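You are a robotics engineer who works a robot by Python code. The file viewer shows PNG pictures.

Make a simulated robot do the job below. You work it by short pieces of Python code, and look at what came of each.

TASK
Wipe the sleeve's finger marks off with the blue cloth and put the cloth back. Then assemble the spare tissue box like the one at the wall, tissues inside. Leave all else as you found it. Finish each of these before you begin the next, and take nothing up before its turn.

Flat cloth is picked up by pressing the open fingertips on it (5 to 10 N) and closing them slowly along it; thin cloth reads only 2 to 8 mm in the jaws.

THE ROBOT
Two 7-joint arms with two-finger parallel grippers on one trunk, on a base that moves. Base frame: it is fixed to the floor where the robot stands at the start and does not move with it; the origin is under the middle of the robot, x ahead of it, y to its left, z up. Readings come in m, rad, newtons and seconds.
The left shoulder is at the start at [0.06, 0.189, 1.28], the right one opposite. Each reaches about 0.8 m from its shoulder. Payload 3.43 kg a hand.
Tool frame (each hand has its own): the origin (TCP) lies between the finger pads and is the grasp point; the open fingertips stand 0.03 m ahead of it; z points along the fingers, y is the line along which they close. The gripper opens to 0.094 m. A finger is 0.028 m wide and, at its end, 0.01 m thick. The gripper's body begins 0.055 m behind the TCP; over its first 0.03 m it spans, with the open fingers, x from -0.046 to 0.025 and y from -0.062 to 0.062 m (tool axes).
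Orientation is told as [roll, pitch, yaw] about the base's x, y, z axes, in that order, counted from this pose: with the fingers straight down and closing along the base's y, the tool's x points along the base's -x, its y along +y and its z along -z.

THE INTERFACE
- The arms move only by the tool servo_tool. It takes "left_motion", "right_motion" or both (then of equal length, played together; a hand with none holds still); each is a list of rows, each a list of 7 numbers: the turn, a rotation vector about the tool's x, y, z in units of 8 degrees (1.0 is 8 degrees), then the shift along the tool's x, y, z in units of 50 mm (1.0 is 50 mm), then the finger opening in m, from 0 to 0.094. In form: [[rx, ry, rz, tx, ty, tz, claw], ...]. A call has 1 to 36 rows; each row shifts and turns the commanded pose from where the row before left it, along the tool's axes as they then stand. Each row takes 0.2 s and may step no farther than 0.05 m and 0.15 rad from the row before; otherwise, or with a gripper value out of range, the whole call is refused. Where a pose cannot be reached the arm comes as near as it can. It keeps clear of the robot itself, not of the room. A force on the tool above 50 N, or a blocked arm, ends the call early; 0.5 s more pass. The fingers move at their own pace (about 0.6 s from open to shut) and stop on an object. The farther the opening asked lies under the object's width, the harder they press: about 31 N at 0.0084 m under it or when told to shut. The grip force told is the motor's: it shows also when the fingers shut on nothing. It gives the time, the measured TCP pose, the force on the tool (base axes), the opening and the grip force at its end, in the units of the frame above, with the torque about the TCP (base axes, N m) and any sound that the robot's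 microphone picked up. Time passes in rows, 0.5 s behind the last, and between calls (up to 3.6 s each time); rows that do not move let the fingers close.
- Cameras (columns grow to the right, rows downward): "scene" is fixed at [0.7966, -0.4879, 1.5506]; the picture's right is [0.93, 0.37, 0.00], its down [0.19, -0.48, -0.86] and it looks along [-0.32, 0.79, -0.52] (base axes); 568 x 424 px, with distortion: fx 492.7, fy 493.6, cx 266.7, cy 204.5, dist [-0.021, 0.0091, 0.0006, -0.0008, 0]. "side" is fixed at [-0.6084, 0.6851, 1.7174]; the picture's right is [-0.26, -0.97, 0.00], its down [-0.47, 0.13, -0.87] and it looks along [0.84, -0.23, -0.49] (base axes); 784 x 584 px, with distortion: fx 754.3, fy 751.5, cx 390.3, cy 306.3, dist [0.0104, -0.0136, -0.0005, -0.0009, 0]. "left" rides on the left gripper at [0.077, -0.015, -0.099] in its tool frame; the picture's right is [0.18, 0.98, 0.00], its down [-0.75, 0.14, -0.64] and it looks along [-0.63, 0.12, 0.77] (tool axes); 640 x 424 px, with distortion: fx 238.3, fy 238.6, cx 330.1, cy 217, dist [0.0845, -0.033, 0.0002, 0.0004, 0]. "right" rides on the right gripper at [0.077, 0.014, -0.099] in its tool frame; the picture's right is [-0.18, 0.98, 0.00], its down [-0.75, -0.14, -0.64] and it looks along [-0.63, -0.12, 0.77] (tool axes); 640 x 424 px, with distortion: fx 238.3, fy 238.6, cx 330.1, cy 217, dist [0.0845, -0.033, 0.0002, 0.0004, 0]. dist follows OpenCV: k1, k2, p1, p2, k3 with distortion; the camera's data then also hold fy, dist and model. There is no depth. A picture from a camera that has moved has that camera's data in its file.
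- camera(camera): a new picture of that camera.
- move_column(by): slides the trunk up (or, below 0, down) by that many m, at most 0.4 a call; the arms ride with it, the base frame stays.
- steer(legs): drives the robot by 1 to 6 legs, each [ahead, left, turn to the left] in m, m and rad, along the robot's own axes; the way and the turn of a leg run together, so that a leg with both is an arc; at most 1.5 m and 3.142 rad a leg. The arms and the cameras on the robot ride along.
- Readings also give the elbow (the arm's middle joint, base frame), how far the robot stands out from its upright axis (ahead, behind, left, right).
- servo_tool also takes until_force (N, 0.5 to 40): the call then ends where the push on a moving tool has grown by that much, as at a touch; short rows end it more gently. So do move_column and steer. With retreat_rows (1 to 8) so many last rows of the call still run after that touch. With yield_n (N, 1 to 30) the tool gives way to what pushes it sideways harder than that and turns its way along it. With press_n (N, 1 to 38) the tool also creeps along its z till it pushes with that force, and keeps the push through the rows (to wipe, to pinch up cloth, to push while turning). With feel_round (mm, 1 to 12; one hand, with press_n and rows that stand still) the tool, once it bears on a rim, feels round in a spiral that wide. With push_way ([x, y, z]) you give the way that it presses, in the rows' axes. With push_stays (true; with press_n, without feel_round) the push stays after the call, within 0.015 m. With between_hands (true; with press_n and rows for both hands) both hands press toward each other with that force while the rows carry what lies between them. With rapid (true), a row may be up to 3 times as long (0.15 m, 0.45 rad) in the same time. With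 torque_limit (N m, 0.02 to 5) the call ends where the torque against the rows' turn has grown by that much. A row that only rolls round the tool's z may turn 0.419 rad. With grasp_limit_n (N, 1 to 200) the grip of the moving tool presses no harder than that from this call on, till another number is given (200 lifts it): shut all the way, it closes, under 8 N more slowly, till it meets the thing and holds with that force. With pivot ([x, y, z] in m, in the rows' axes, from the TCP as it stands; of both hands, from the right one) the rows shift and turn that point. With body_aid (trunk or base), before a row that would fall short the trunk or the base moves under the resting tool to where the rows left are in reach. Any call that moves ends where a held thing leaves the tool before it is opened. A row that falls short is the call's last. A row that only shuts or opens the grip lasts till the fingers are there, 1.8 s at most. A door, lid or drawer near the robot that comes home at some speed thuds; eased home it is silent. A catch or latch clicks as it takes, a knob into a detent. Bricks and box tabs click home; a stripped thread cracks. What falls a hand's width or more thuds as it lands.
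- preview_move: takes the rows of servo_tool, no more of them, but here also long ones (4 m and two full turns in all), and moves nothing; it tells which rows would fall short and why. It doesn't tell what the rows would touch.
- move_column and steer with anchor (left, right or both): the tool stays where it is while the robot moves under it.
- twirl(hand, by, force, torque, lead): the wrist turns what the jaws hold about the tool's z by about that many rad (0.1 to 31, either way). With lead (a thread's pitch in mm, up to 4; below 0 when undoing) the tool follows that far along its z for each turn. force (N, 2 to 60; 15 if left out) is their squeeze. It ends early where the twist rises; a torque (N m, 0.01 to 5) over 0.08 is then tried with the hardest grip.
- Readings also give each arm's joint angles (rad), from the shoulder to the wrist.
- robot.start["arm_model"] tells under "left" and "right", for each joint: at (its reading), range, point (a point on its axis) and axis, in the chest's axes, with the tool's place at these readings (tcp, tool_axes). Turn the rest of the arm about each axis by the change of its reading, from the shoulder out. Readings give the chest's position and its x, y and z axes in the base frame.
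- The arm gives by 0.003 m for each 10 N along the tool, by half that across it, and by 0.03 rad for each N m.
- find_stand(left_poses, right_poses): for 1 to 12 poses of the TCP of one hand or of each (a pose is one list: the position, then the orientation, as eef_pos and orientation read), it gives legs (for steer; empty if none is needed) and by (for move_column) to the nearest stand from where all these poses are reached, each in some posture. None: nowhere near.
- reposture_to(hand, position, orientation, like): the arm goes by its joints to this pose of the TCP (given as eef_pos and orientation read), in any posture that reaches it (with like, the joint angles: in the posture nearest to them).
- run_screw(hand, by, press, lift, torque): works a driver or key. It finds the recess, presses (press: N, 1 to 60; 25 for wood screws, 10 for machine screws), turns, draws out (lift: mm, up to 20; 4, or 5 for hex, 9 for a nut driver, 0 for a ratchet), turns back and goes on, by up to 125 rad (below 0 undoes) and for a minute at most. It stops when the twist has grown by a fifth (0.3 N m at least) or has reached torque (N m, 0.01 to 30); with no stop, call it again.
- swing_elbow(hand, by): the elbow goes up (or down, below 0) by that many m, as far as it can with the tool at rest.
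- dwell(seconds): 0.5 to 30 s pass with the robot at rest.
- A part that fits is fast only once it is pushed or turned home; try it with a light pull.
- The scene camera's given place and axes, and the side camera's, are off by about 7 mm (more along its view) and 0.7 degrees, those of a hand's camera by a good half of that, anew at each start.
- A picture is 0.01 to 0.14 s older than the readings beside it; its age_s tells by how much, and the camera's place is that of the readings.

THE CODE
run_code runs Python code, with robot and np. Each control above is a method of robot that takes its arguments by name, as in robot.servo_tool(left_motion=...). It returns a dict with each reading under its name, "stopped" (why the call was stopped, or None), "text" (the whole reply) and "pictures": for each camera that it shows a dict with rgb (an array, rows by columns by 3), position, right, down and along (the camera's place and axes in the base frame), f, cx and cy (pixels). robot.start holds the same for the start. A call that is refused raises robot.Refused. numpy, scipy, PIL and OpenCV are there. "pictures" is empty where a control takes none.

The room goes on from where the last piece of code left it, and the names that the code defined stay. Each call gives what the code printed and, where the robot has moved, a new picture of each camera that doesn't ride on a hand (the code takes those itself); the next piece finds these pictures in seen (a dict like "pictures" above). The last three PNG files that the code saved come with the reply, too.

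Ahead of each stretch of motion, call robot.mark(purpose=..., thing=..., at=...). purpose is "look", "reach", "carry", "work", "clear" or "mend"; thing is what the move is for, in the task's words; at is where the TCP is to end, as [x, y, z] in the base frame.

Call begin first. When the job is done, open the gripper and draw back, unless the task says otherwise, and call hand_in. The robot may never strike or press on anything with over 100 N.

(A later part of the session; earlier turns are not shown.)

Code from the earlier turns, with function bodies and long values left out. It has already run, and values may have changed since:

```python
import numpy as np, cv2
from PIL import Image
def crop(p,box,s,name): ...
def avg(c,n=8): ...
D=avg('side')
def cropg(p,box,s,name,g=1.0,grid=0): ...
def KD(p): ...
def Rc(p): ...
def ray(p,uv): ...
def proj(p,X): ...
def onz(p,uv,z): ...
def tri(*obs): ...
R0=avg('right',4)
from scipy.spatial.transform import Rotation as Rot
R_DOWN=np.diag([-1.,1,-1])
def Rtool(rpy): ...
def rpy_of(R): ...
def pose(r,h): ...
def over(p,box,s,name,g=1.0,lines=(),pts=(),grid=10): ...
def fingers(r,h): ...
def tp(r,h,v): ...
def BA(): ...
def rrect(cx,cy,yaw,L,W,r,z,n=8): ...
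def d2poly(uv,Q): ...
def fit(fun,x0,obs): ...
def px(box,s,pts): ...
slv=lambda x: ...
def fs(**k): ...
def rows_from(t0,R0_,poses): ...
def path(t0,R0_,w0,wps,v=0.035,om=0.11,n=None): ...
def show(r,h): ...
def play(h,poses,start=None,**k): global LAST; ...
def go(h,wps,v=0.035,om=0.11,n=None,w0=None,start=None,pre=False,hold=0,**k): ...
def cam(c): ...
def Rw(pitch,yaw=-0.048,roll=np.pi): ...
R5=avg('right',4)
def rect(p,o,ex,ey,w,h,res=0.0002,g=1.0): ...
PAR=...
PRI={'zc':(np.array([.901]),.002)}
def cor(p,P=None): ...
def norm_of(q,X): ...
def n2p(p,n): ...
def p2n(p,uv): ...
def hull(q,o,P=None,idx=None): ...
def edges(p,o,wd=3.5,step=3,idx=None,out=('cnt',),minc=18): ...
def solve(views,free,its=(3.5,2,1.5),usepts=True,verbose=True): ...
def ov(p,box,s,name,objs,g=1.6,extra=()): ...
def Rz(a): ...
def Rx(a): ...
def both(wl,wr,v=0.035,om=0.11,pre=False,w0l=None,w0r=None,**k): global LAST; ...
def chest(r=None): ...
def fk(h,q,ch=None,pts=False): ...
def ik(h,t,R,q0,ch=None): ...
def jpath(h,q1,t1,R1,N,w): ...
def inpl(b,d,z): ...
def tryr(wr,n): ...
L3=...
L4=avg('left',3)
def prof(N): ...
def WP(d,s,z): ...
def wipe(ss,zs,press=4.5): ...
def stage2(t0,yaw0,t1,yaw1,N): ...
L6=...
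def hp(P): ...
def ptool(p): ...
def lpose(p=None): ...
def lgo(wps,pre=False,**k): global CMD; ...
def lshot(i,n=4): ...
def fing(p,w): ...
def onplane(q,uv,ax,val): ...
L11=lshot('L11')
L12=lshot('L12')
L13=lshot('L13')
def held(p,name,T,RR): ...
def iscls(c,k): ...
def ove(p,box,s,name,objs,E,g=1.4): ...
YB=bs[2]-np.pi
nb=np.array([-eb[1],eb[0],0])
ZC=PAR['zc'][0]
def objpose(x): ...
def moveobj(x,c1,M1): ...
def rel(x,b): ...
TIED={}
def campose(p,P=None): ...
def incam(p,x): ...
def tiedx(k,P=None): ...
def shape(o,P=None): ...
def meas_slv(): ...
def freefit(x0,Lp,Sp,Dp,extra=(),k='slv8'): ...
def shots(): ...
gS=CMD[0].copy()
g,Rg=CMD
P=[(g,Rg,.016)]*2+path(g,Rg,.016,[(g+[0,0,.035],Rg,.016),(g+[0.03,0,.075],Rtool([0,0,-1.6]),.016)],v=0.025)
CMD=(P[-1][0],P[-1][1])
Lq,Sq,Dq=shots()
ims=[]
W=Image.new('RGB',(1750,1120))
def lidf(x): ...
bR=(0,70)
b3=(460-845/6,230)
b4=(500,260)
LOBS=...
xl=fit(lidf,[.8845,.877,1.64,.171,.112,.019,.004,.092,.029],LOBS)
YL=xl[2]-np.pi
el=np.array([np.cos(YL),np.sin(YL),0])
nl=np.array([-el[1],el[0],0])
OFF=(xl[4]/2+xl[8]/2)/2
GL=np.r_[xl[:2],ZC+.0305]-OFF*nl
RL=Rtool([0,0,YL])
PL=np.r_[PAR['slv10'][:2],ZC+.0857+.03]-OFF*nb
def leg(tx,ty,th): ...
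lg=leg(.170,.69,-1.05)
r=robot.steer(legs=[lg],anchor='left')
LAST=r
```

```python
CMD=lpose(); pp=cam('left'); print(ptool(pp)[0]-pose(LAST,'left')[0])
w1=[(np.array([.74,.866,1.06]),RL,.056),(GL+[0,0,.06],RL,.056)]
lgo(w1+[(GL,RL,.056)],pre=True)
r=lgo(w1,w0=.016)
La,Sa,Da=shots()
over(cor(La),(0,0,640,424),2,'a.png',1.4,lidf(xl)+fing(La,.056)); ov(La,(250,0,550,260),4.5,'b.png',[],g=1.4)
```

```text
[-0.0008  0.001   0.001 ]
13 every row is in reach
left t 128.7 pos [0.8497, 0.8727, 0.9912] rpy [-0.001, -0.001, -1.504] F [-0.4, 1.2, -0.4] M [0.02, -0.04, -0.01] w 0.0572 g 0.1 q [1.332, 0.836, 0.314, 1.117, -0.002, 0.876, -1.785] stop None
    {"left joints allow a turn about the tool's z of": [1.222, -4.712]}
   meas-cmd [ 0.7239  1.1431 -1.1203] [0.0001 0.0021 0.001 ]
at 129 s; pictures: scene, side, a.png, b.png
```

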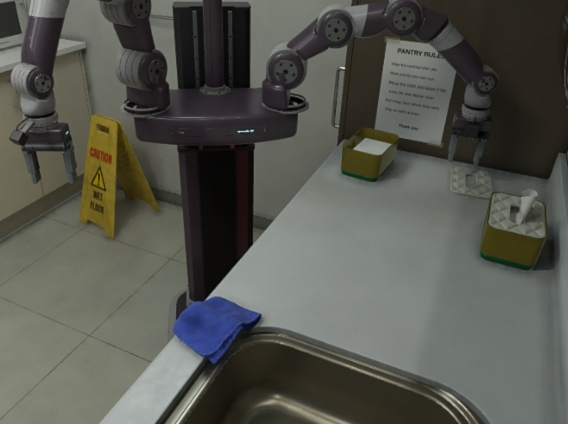

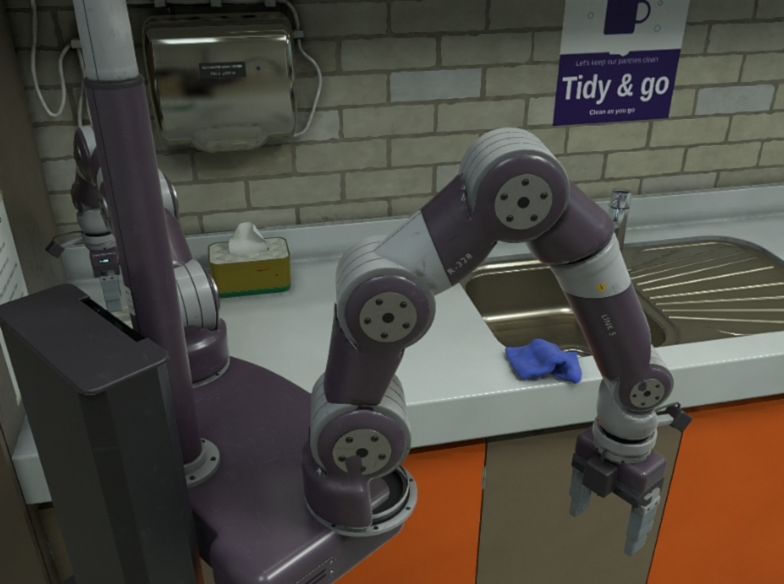

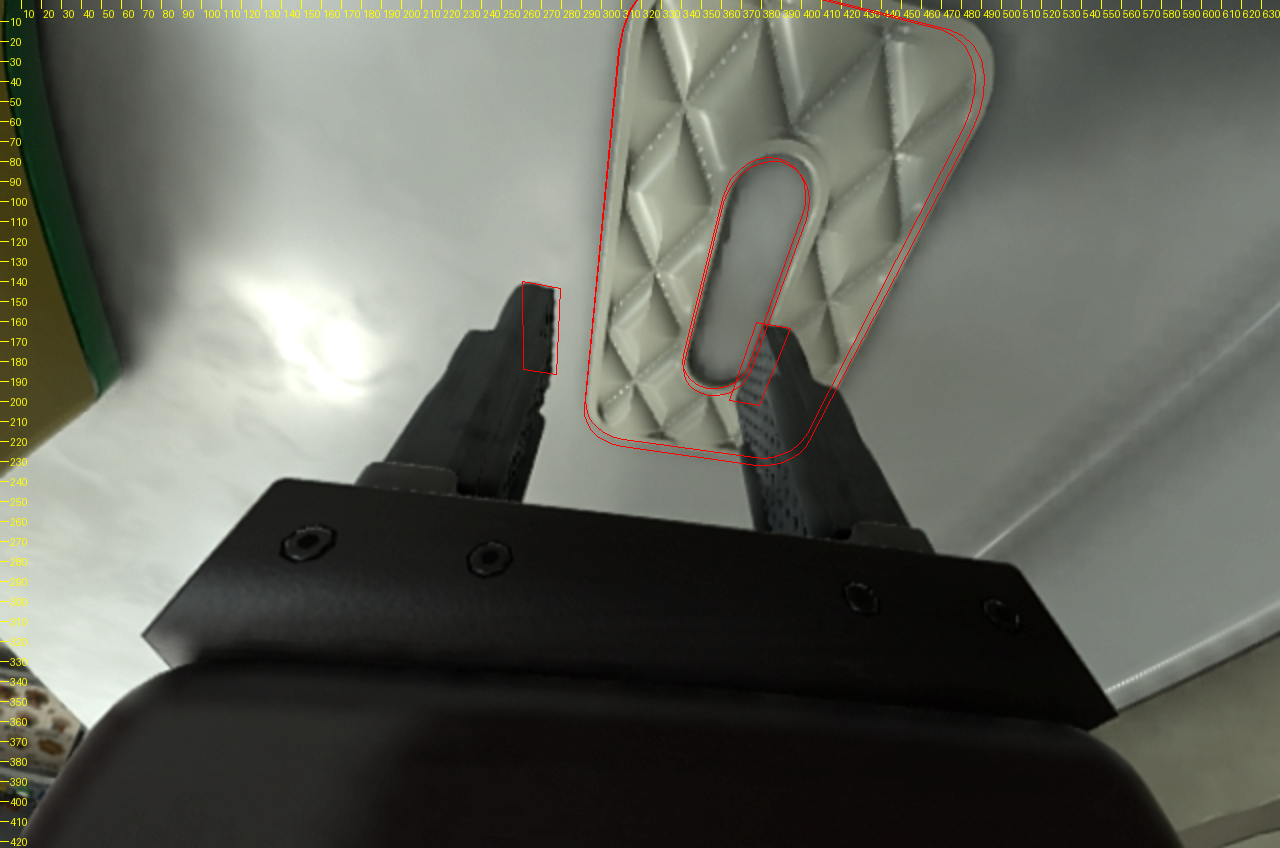

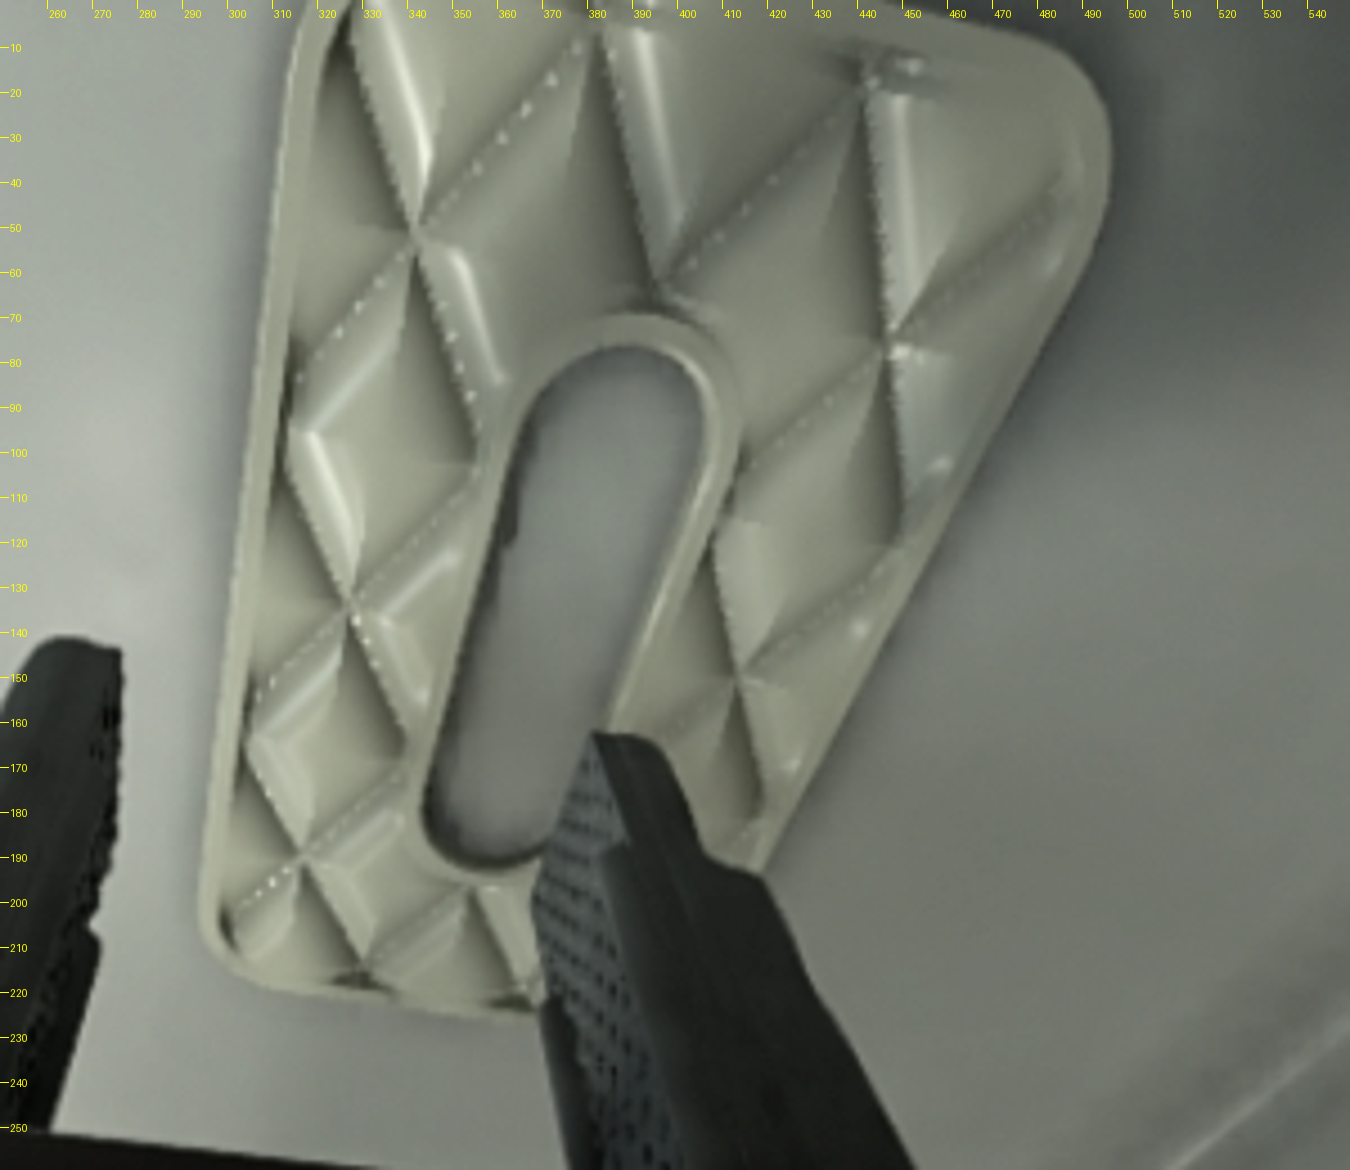

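```python
ba=(250,0)
OA=[(La,0,px(ba,4.5,[(291,65),(268,300),(235,600),(205,860),(212,950),(280,993),(500,1021),(800,803),(930,565),(1060,325),(1112,160),(1085,70),(1020,33),(920,8)])),
 (La,1,px(ba,4.5,[(500,500),(460,660),(423,810),(445,853),(495,870),(625,345),(545,390),(705,420),(660,600)]))]
xa=fit(lambda x:lidf(np.r_[x[:6],.005,x[6:]]),np.r_[xl[:6],xl[7:]],OA); xa=np.r_[xa[:6],.005,xa[6:]]
YL=xa[2]-np.pi; el=np.array([np.cos(YL),np.sin(YL),0]); nl=np.array([-el[1],el[0],0])
OFF=(xa[4]/2+xa[8]/2)/2; GL=np.r_[xa[:2],ZC+.030]-OFF*nl; RL=Rtool([0,0,YL]); print(GL,OFF)
err=ptool(La)[0]-CMD[0]; err[2]=0; print(err)
r=lgo([(GL-err+[0,0,.016],RL,.054)],v=0.02,w0=.056)
r=lgo([(GL-err+[0,0,-.004],RL,.054)],v=0.0025,until_force=3)
Lb,Sb,Db=shots(); print(ptool(Lb)[0]-GL)
over(cor(Lb),(0,0,640,424),2,'a.png',1.4,lidf(xa)+fing(Lb,.054)); ov(Sb,(430,130,520,210),10,'b.png',[],g=1.6)
```

```text
[0.885  0.8787 1.631  0.1702 0.1104 0.0207 0.0915 0.0304] rms 0.48521177911020347
[0.8499 0.8766 0.9328] 0.035199773970526795
[0.0013 0.0016 0.    ]
left t 130.6 pos [0.8504, 0.874, 0.9462] rpy [-0.004, -0.001, -1.513] F [0.0, 0.1, 0.0] M [0.0, -0.01, -0.03] w 0.0542 g 0.0 q [1.333, 0.925, 0.335, 1.079, -0.002, 0.808, -1.796] stop None
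    {"left joints allow a turn about the tool's z of": [1.222, -4.712]}
   meas-cmd [ 0.6235  0.3599 -1.1112] [-0.0008  0.0039 -0.0025]
left t 133.4 pos [0.8492, 0.8744, 0.9308] rpy [-0.002, -0.001, -1.513] F [-0.1, 0.9, 0.3] M [0.0, -0.02, 0.03] w 0.0542 g 0.1 q [1.335, 0.958, 0.342, 1.063, -0.002, 0.78, -1.796] stop stopped in row 11 (left hand): the force on the tool changed by as much as was asked; the commanded pose now lies on the row's line, as far along as the tool got
    {"left joints allow a turn about the tool's z of": [1.222, -4.712], 'stopped in row 11 (left hand)': "the force on the tool changed by as much as was asked; the commanded pose now lies on the row's line, as far along as the tool got"}
[-0.0016 -0.0012 -0.0021]
at 133 s; pictures: scene, side, a.png, b.png
```

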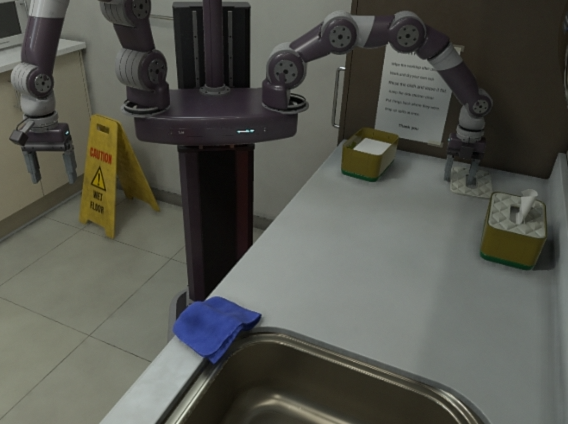

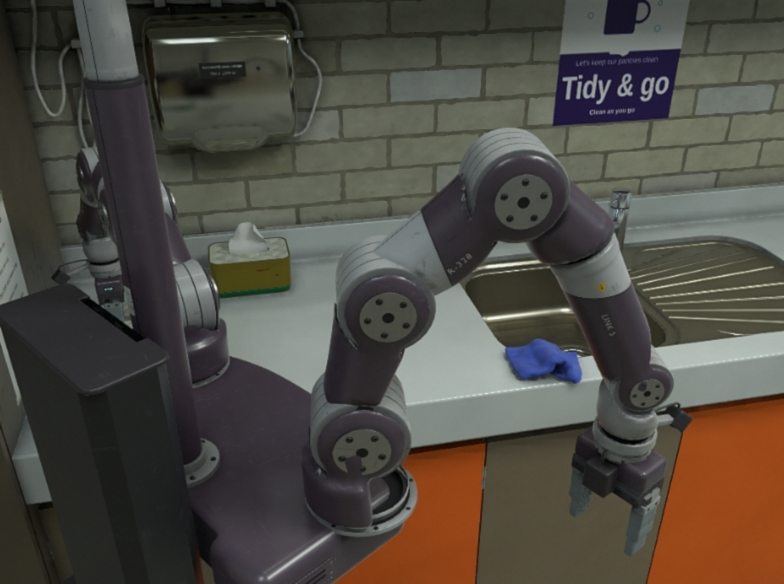

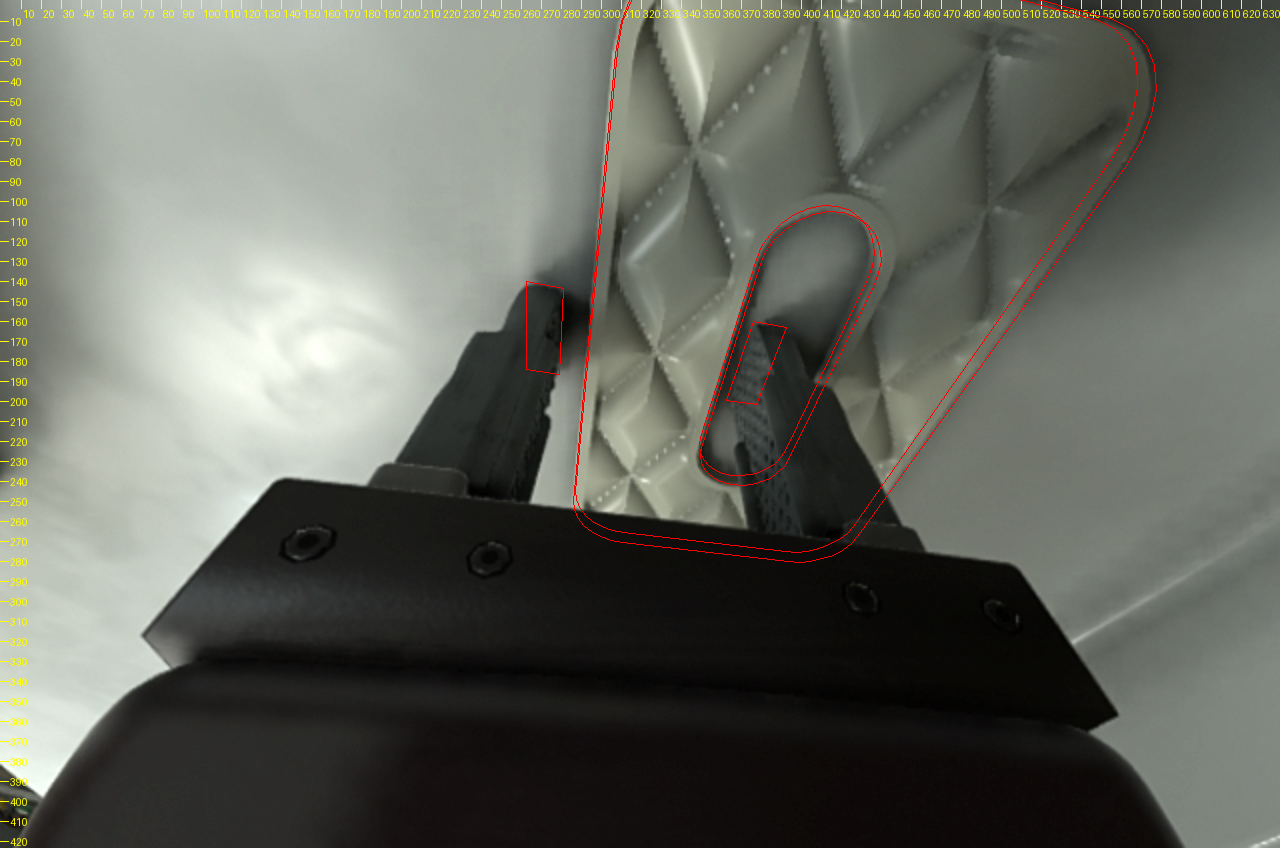

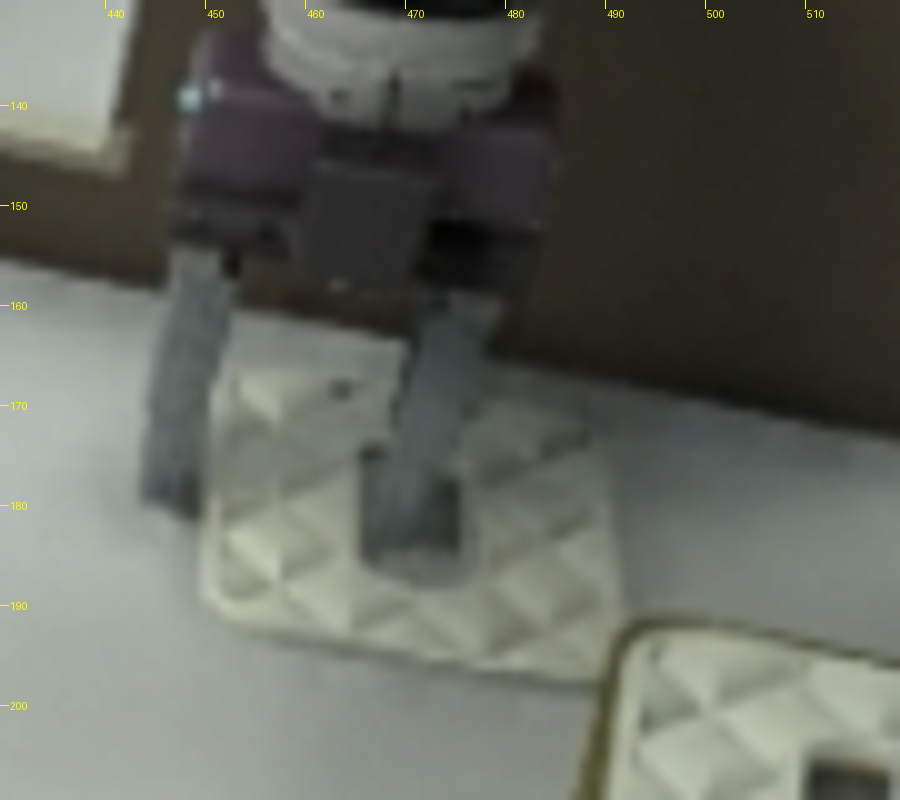

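```python
r=robot.servo_tool(left_motion=[[0,0,0,0,0,0,0]]*2,grasp_limit_n=22); LAST=r; show(r,'left')
Lc,_,_=shots(); GLm=lpose(Lc)
if 0.03<r['left_width']<0.048:
    robot.mark(purpose='carry',thing='lid onto the tissue box',at=PL.tolist())
    r=lgo([(CMD[0]+[0,0,.02],RL,0),(CMD[0]+[-.015,-.002,.055],RL,0)],v=0.015)
Ld,Sd,Dd=shots()
ov(Lc,(250,0,600,290),4,'a.png',[],g=1.4); ov(Ld,(250,0,600,290),4,'b.png',[],g=1.4); ov(Sd,(430,110,520,210),10,'c.png',[],g=1.6)
```

```text
left t 134.6 pos [0.8487, 0.8744, 0.9309] rpy [-0.002, -0.001, -1.512] F [0.8, 0.3, 0.0] M [-0.07, 0.01, -0.01] w 0.04 g 20.3 q [1.335, 0.953, 0.346, 1.068, -0.002, 0.777, -1.796] stop None
    {'left_mean force': [-0.16, 0.35, 0.59], 'right_mean force': [-0.29, 0.23, -0.2], "left joints allow a turn about the tool's z of": [1.222, -4.712]}
left t 136.1 pos [0.8349, 0.8727, 0.9846] rpy [0.0, 0.001, -1.512] F [0.1, 0.3, -0.7] M [0.0, 0.01, 0.02] w 0.04 g 19.8 q [1.339, 0.78, 0.358, 1.189, -0.002, 0.813, -1.799] stop None
    {"left joints allow a turn about the tool's z of": [1.222, -4.712]}
   meas-cmd [ 0.3593  0.1555 -0.4309] [ 0.002   0.0009 -0.0014]
at 136 s; pictures: scene, side, a.png, b.png, c.png
```

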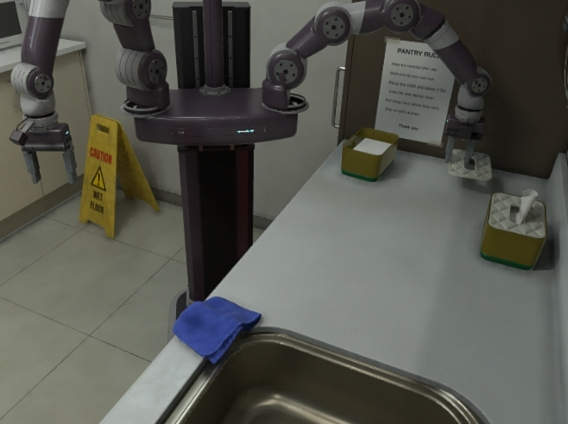

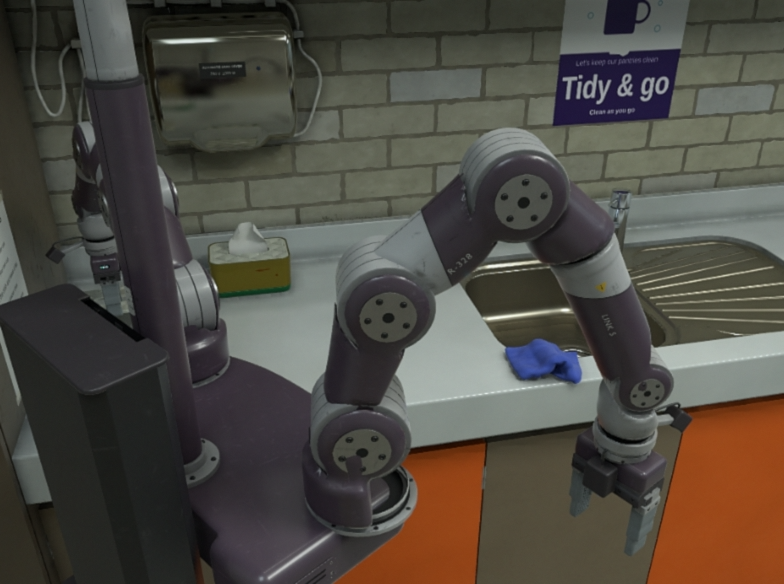

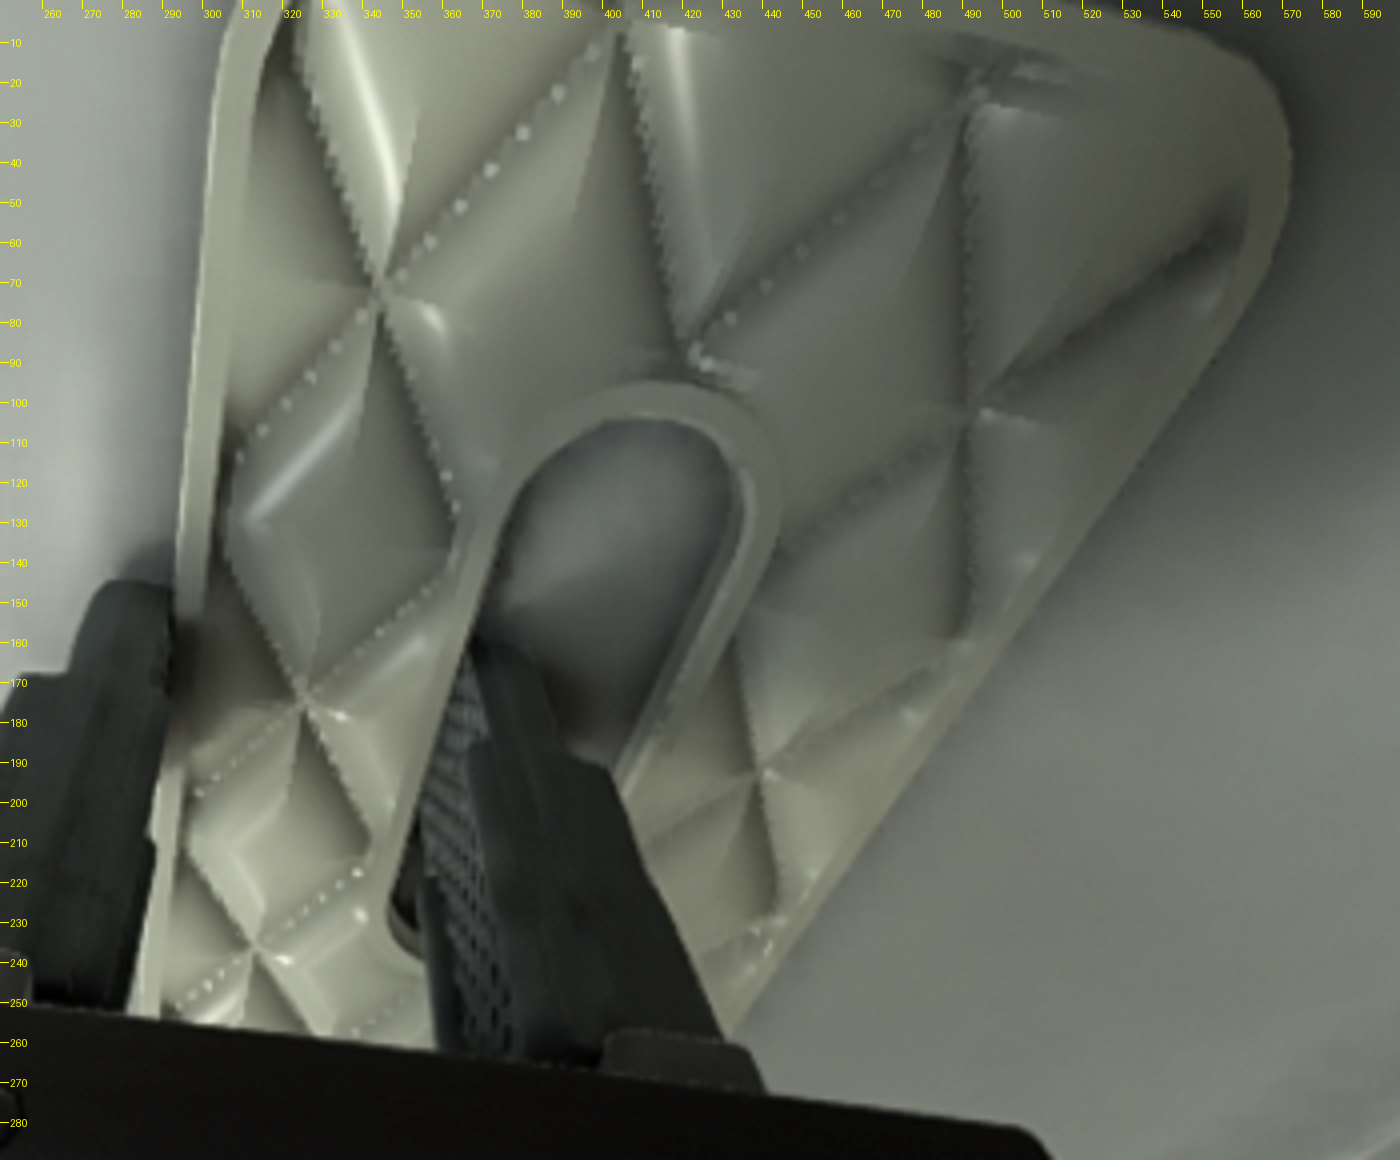

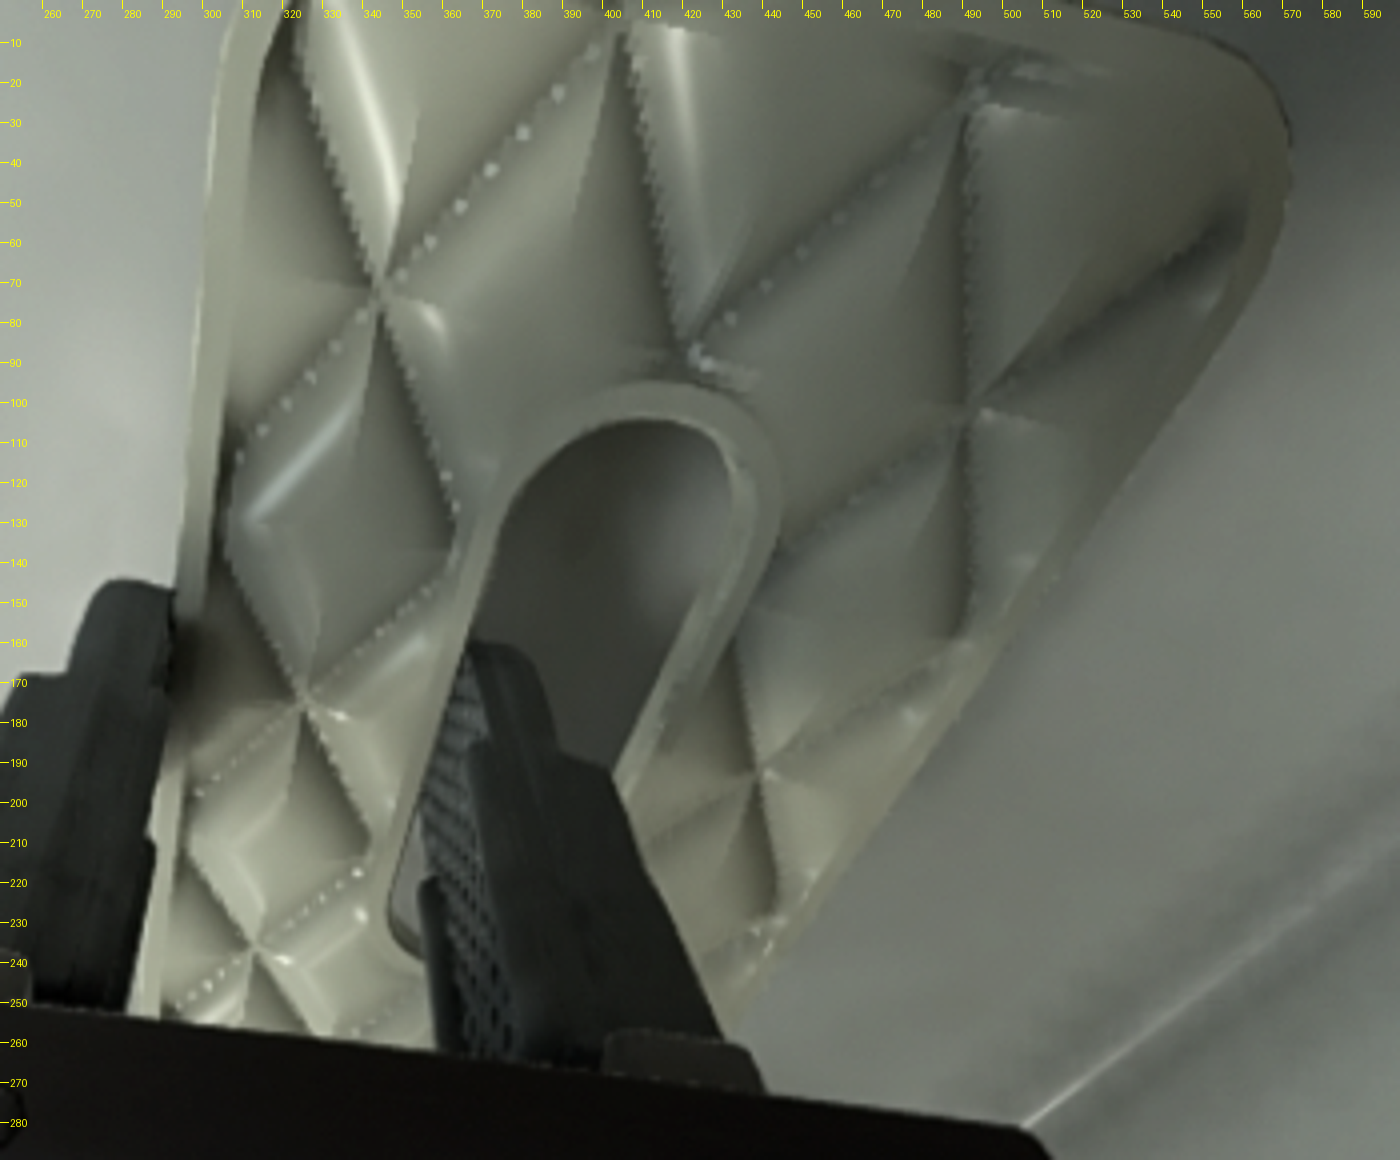

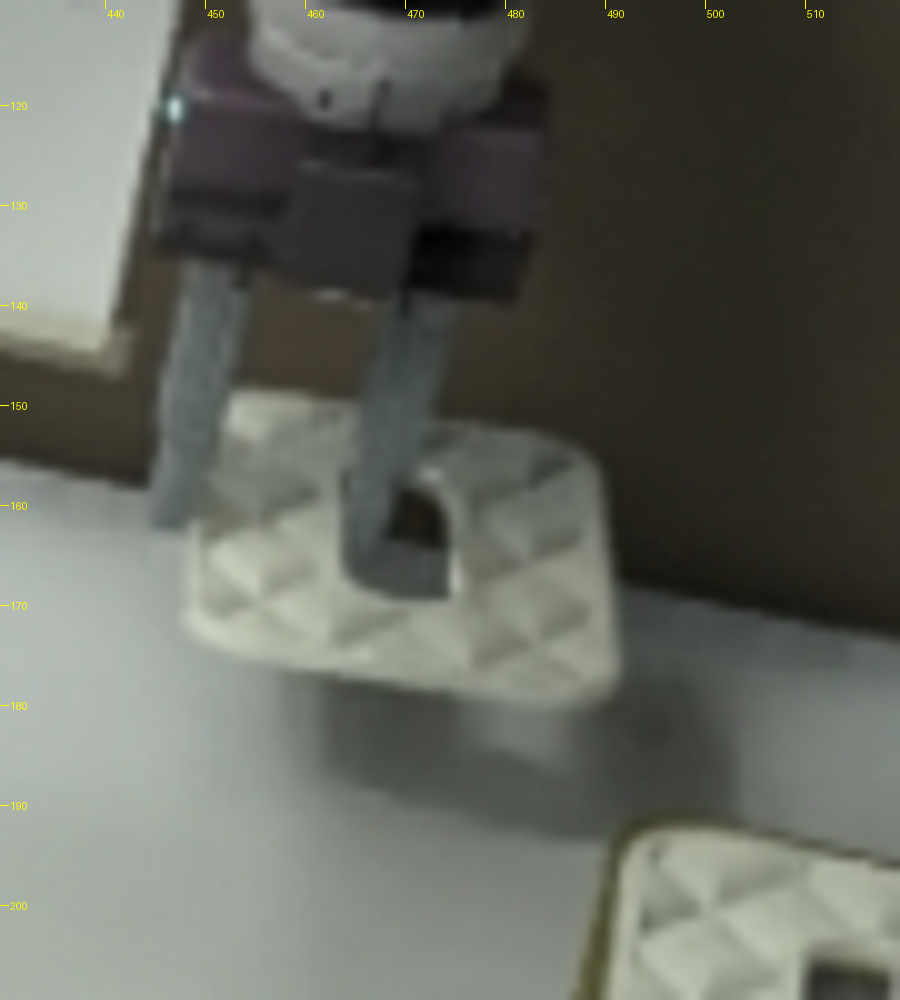

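```python
OC=[(Lc,0,px(ba,4,[(222,50),(204,200),(188,420),(177,540),(150,820),(130,1000),(800,942),(1000,655),(1150,440),(1270,265),(1292,160),(1250,68),(1180,25),(1090,3)])),
 (Lc,1,px(ba,4,[(490,560),(455,675),(400,855),(387,915),(545,458),(650,418),(720,440),(748,505),(680,665)]))]
def lidf2(x,z): return [rrect(*x[:6],ZC+z),rrect(*x[:3],x[6],x[7],x[7]/2,ZC+z)]
xx=fit(lambda x:lidf2(np.r_[x[:3],x[6:11]],x[11])+lidf2(np.r_[x[3:6],x[6:11]],x[11]),np.r_[xa[:3],xa[:3],xa[3:6],xa[7:],.005],OA+[(p,k+2,u) for p,k,u in OC])
xc=fit(lambda x:lidf2(x,.0045),np.r_[xa[:6],xa[7:]],OC)
PAR['lid']=np.r_[xx[6:9],.0045,xx[9:11]]
xh=np.r_[xx[3:5],xx[5]-np.pi,xx[11]-.0045,0,0]
LDC=incam(Lc,xh); c0,M0=objpose(xh); t,R=ptool(Lc); LDT=R.T@(c0-t); LDR=R.T@M0; print(LDT,Rot.from_matrix(R_DOWN@LDR).as_rotvec())
s10=PAR['slv10']; ZR=ZC+s10[3]+PAR['slv'][3]; RLB=Rz(s10[2])@LDR.T; PL=np.r_[s10[:2],ZR]-RLB@LDT; print(PL,ZR)
r=lgo([(np.array([.76,.865,1.045]),Rz(-.08)@RL,0),(PL+0.05*nb+[0,0,.03],RLB,0)],v=0.028)
Le,Se,De=shots(); TIED['lid1']=(Le,*LDC)
PRI['n'+Le['id']]=(np.zeros(6),np.array([.002]*3+[.0015]*3))
E=solve([(Le,'slv10')],['n'+Le['id']],usepts=False); rel(tiedx('lid1'),s10)
ove(Le,(100,0,640,300),2.6,'a.png',['slv10','lid1','slo1'],E); ove(Se,(325,90,435,195),9,'c.png',['slv10','lid1'],[])
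```

```text
[0.8847 0.8791 1.6313 0.8838 0.8786 1.6239 0.1691 0.1098 0.0208 0.0912
 0.0303 0.0062] rms 0.5897064208493471
[0.8846 0.8773 1.6252 0.1722 0.1114 0.0212 0.0933 0.0309] rms 0.654823098746614
[0.0019 0.0344 0.0271] [ 0.0003 -0.0019 -0.0063]
[0.557  0.8514 1.0159] 0.9887958203659762
left t 139.3 pos [0.6094, 0.844, 1.0434] rpy [0.002, 0.004, -1.709] F [-0.3, 0.2, -0.7] M [0.01, 0.0, -0.04] w 0.04 g 19.7 q [1.475, -0.021, 0.627, 2.065, -0.003, 0.469, -2.131] stop None
    {"left joints allow a turn about the tool's z of": [0.873, -5.061]}
   meas-cmd [ 1.5793  0.3462 -0.8804] [ 0.0011 -0.0018  0.0018]
[('L32', 'slv10', 56, -0.01, 0.09)]
nL32 [-0.     -0.0001  0.0001  0.0001 -0.0001  0.0001] +- [0.002  0.0019 0.0019 0.0005 0.0012 0.001 ]
along -0.1 across 51.4 z 115.1 mm, yaw 0.0020, tilt about long 0.0011, about short 0.0005
at 139 s; pictures: scene, side, a.png, c.png
```

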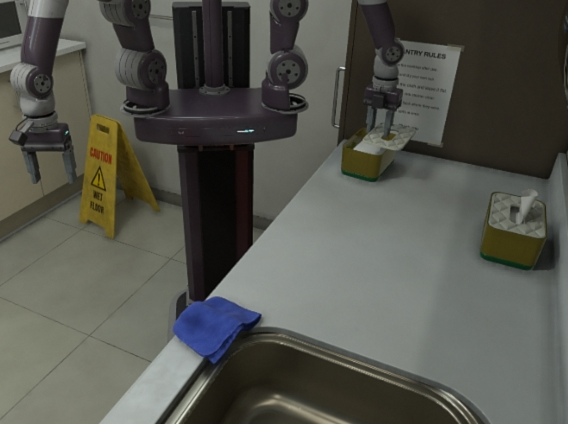

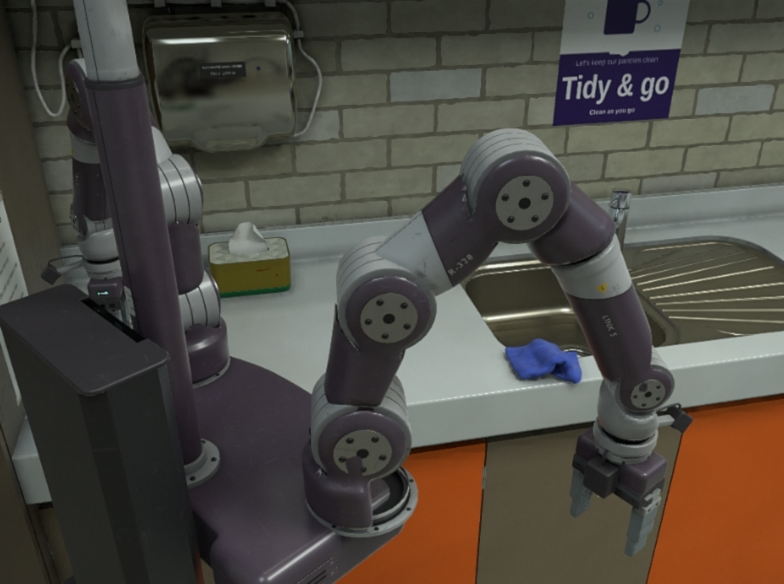

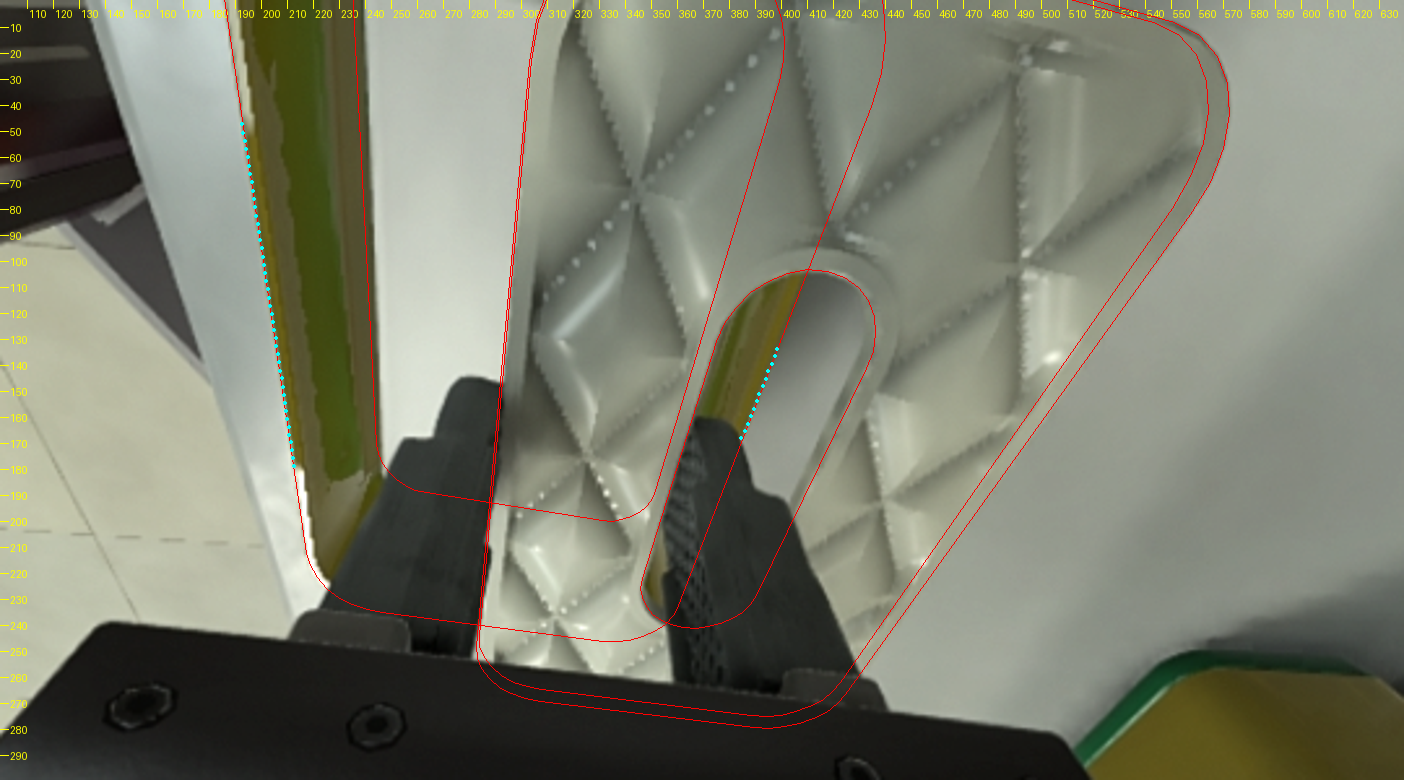

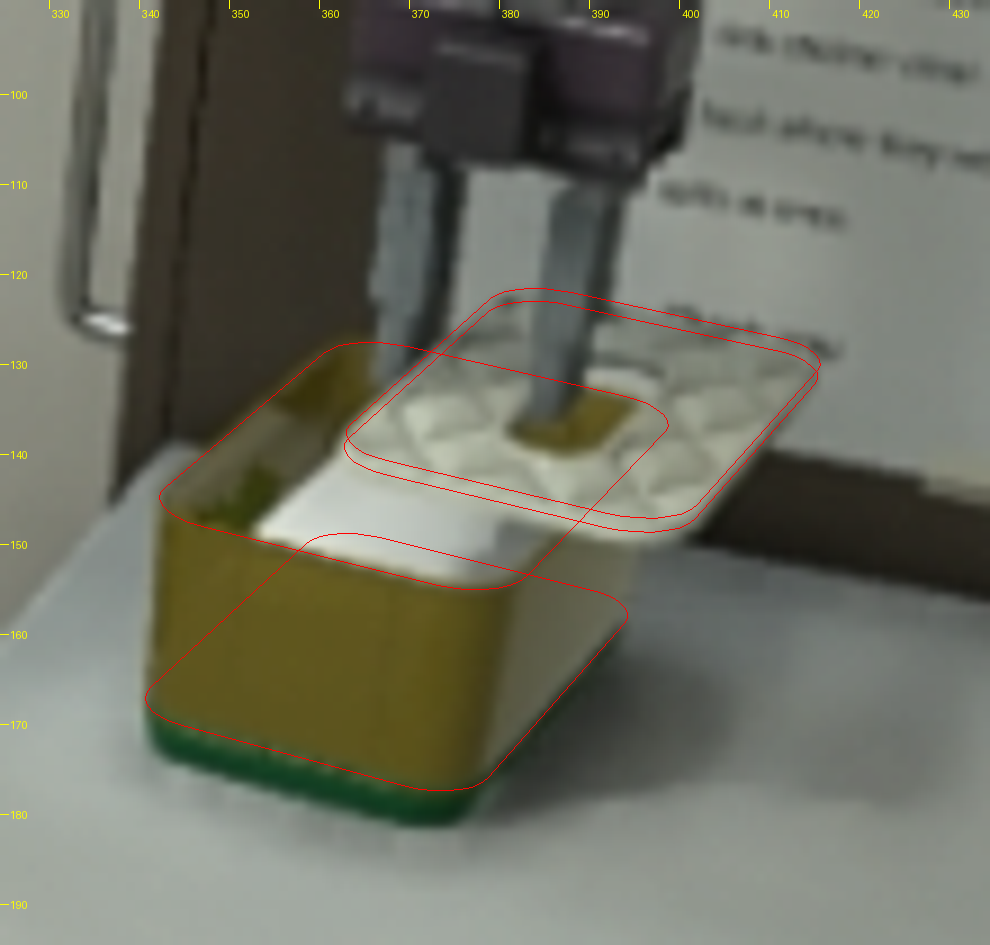

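```python
t,R=ptool(Lc); ztop=(t+R@[0,.035,.0255])[2]-ZC
xc=fit(lambda x:lidf2(x,ztop),np.r_[xa[:6],xa[7:]],OC)
PAR['lid']=np.r_[xc[3:6],.0045,xc[6:8]]; xh=np.r_[xc[:2],xc[2]-np.pi,ztop-.0045,0,0]
LDC=incam(Lc,xh); c0,M0=objpose(xh); LDT=R.T@(c0-t); LDR=R.T@M0; print(LDT, 'strip',LDT[1]-xc[4]/2,LDT[1]-xc[7]/2)
TIED['lid1']=(Le,*LDC); TIED['lid2']=(Ld,*LDC); x=tiedx('lid1'); rel(x,s10)
ove(Se,(325,90,435,195),9,'a.png',['lid1','slo1'],[]); ove(Sd,(430,110,520,210),10,'b.png',['lid2','slo2'],[])
```

```text
[0.8851 0.8766 1.6252 0.1739 0.1125 0.0214 0.0943 0.0312] rms 0.654823102497156
[-0.0002  0.0356  0.03  ] strip -0.02070167699348733 0.019952248517030535
along 2.0 across 52.6 z 112.2 mm, yaw 0.0033, tilt about long 0.0011, about short 0.0005
at 139 s; pictures: a.png, b.png
```

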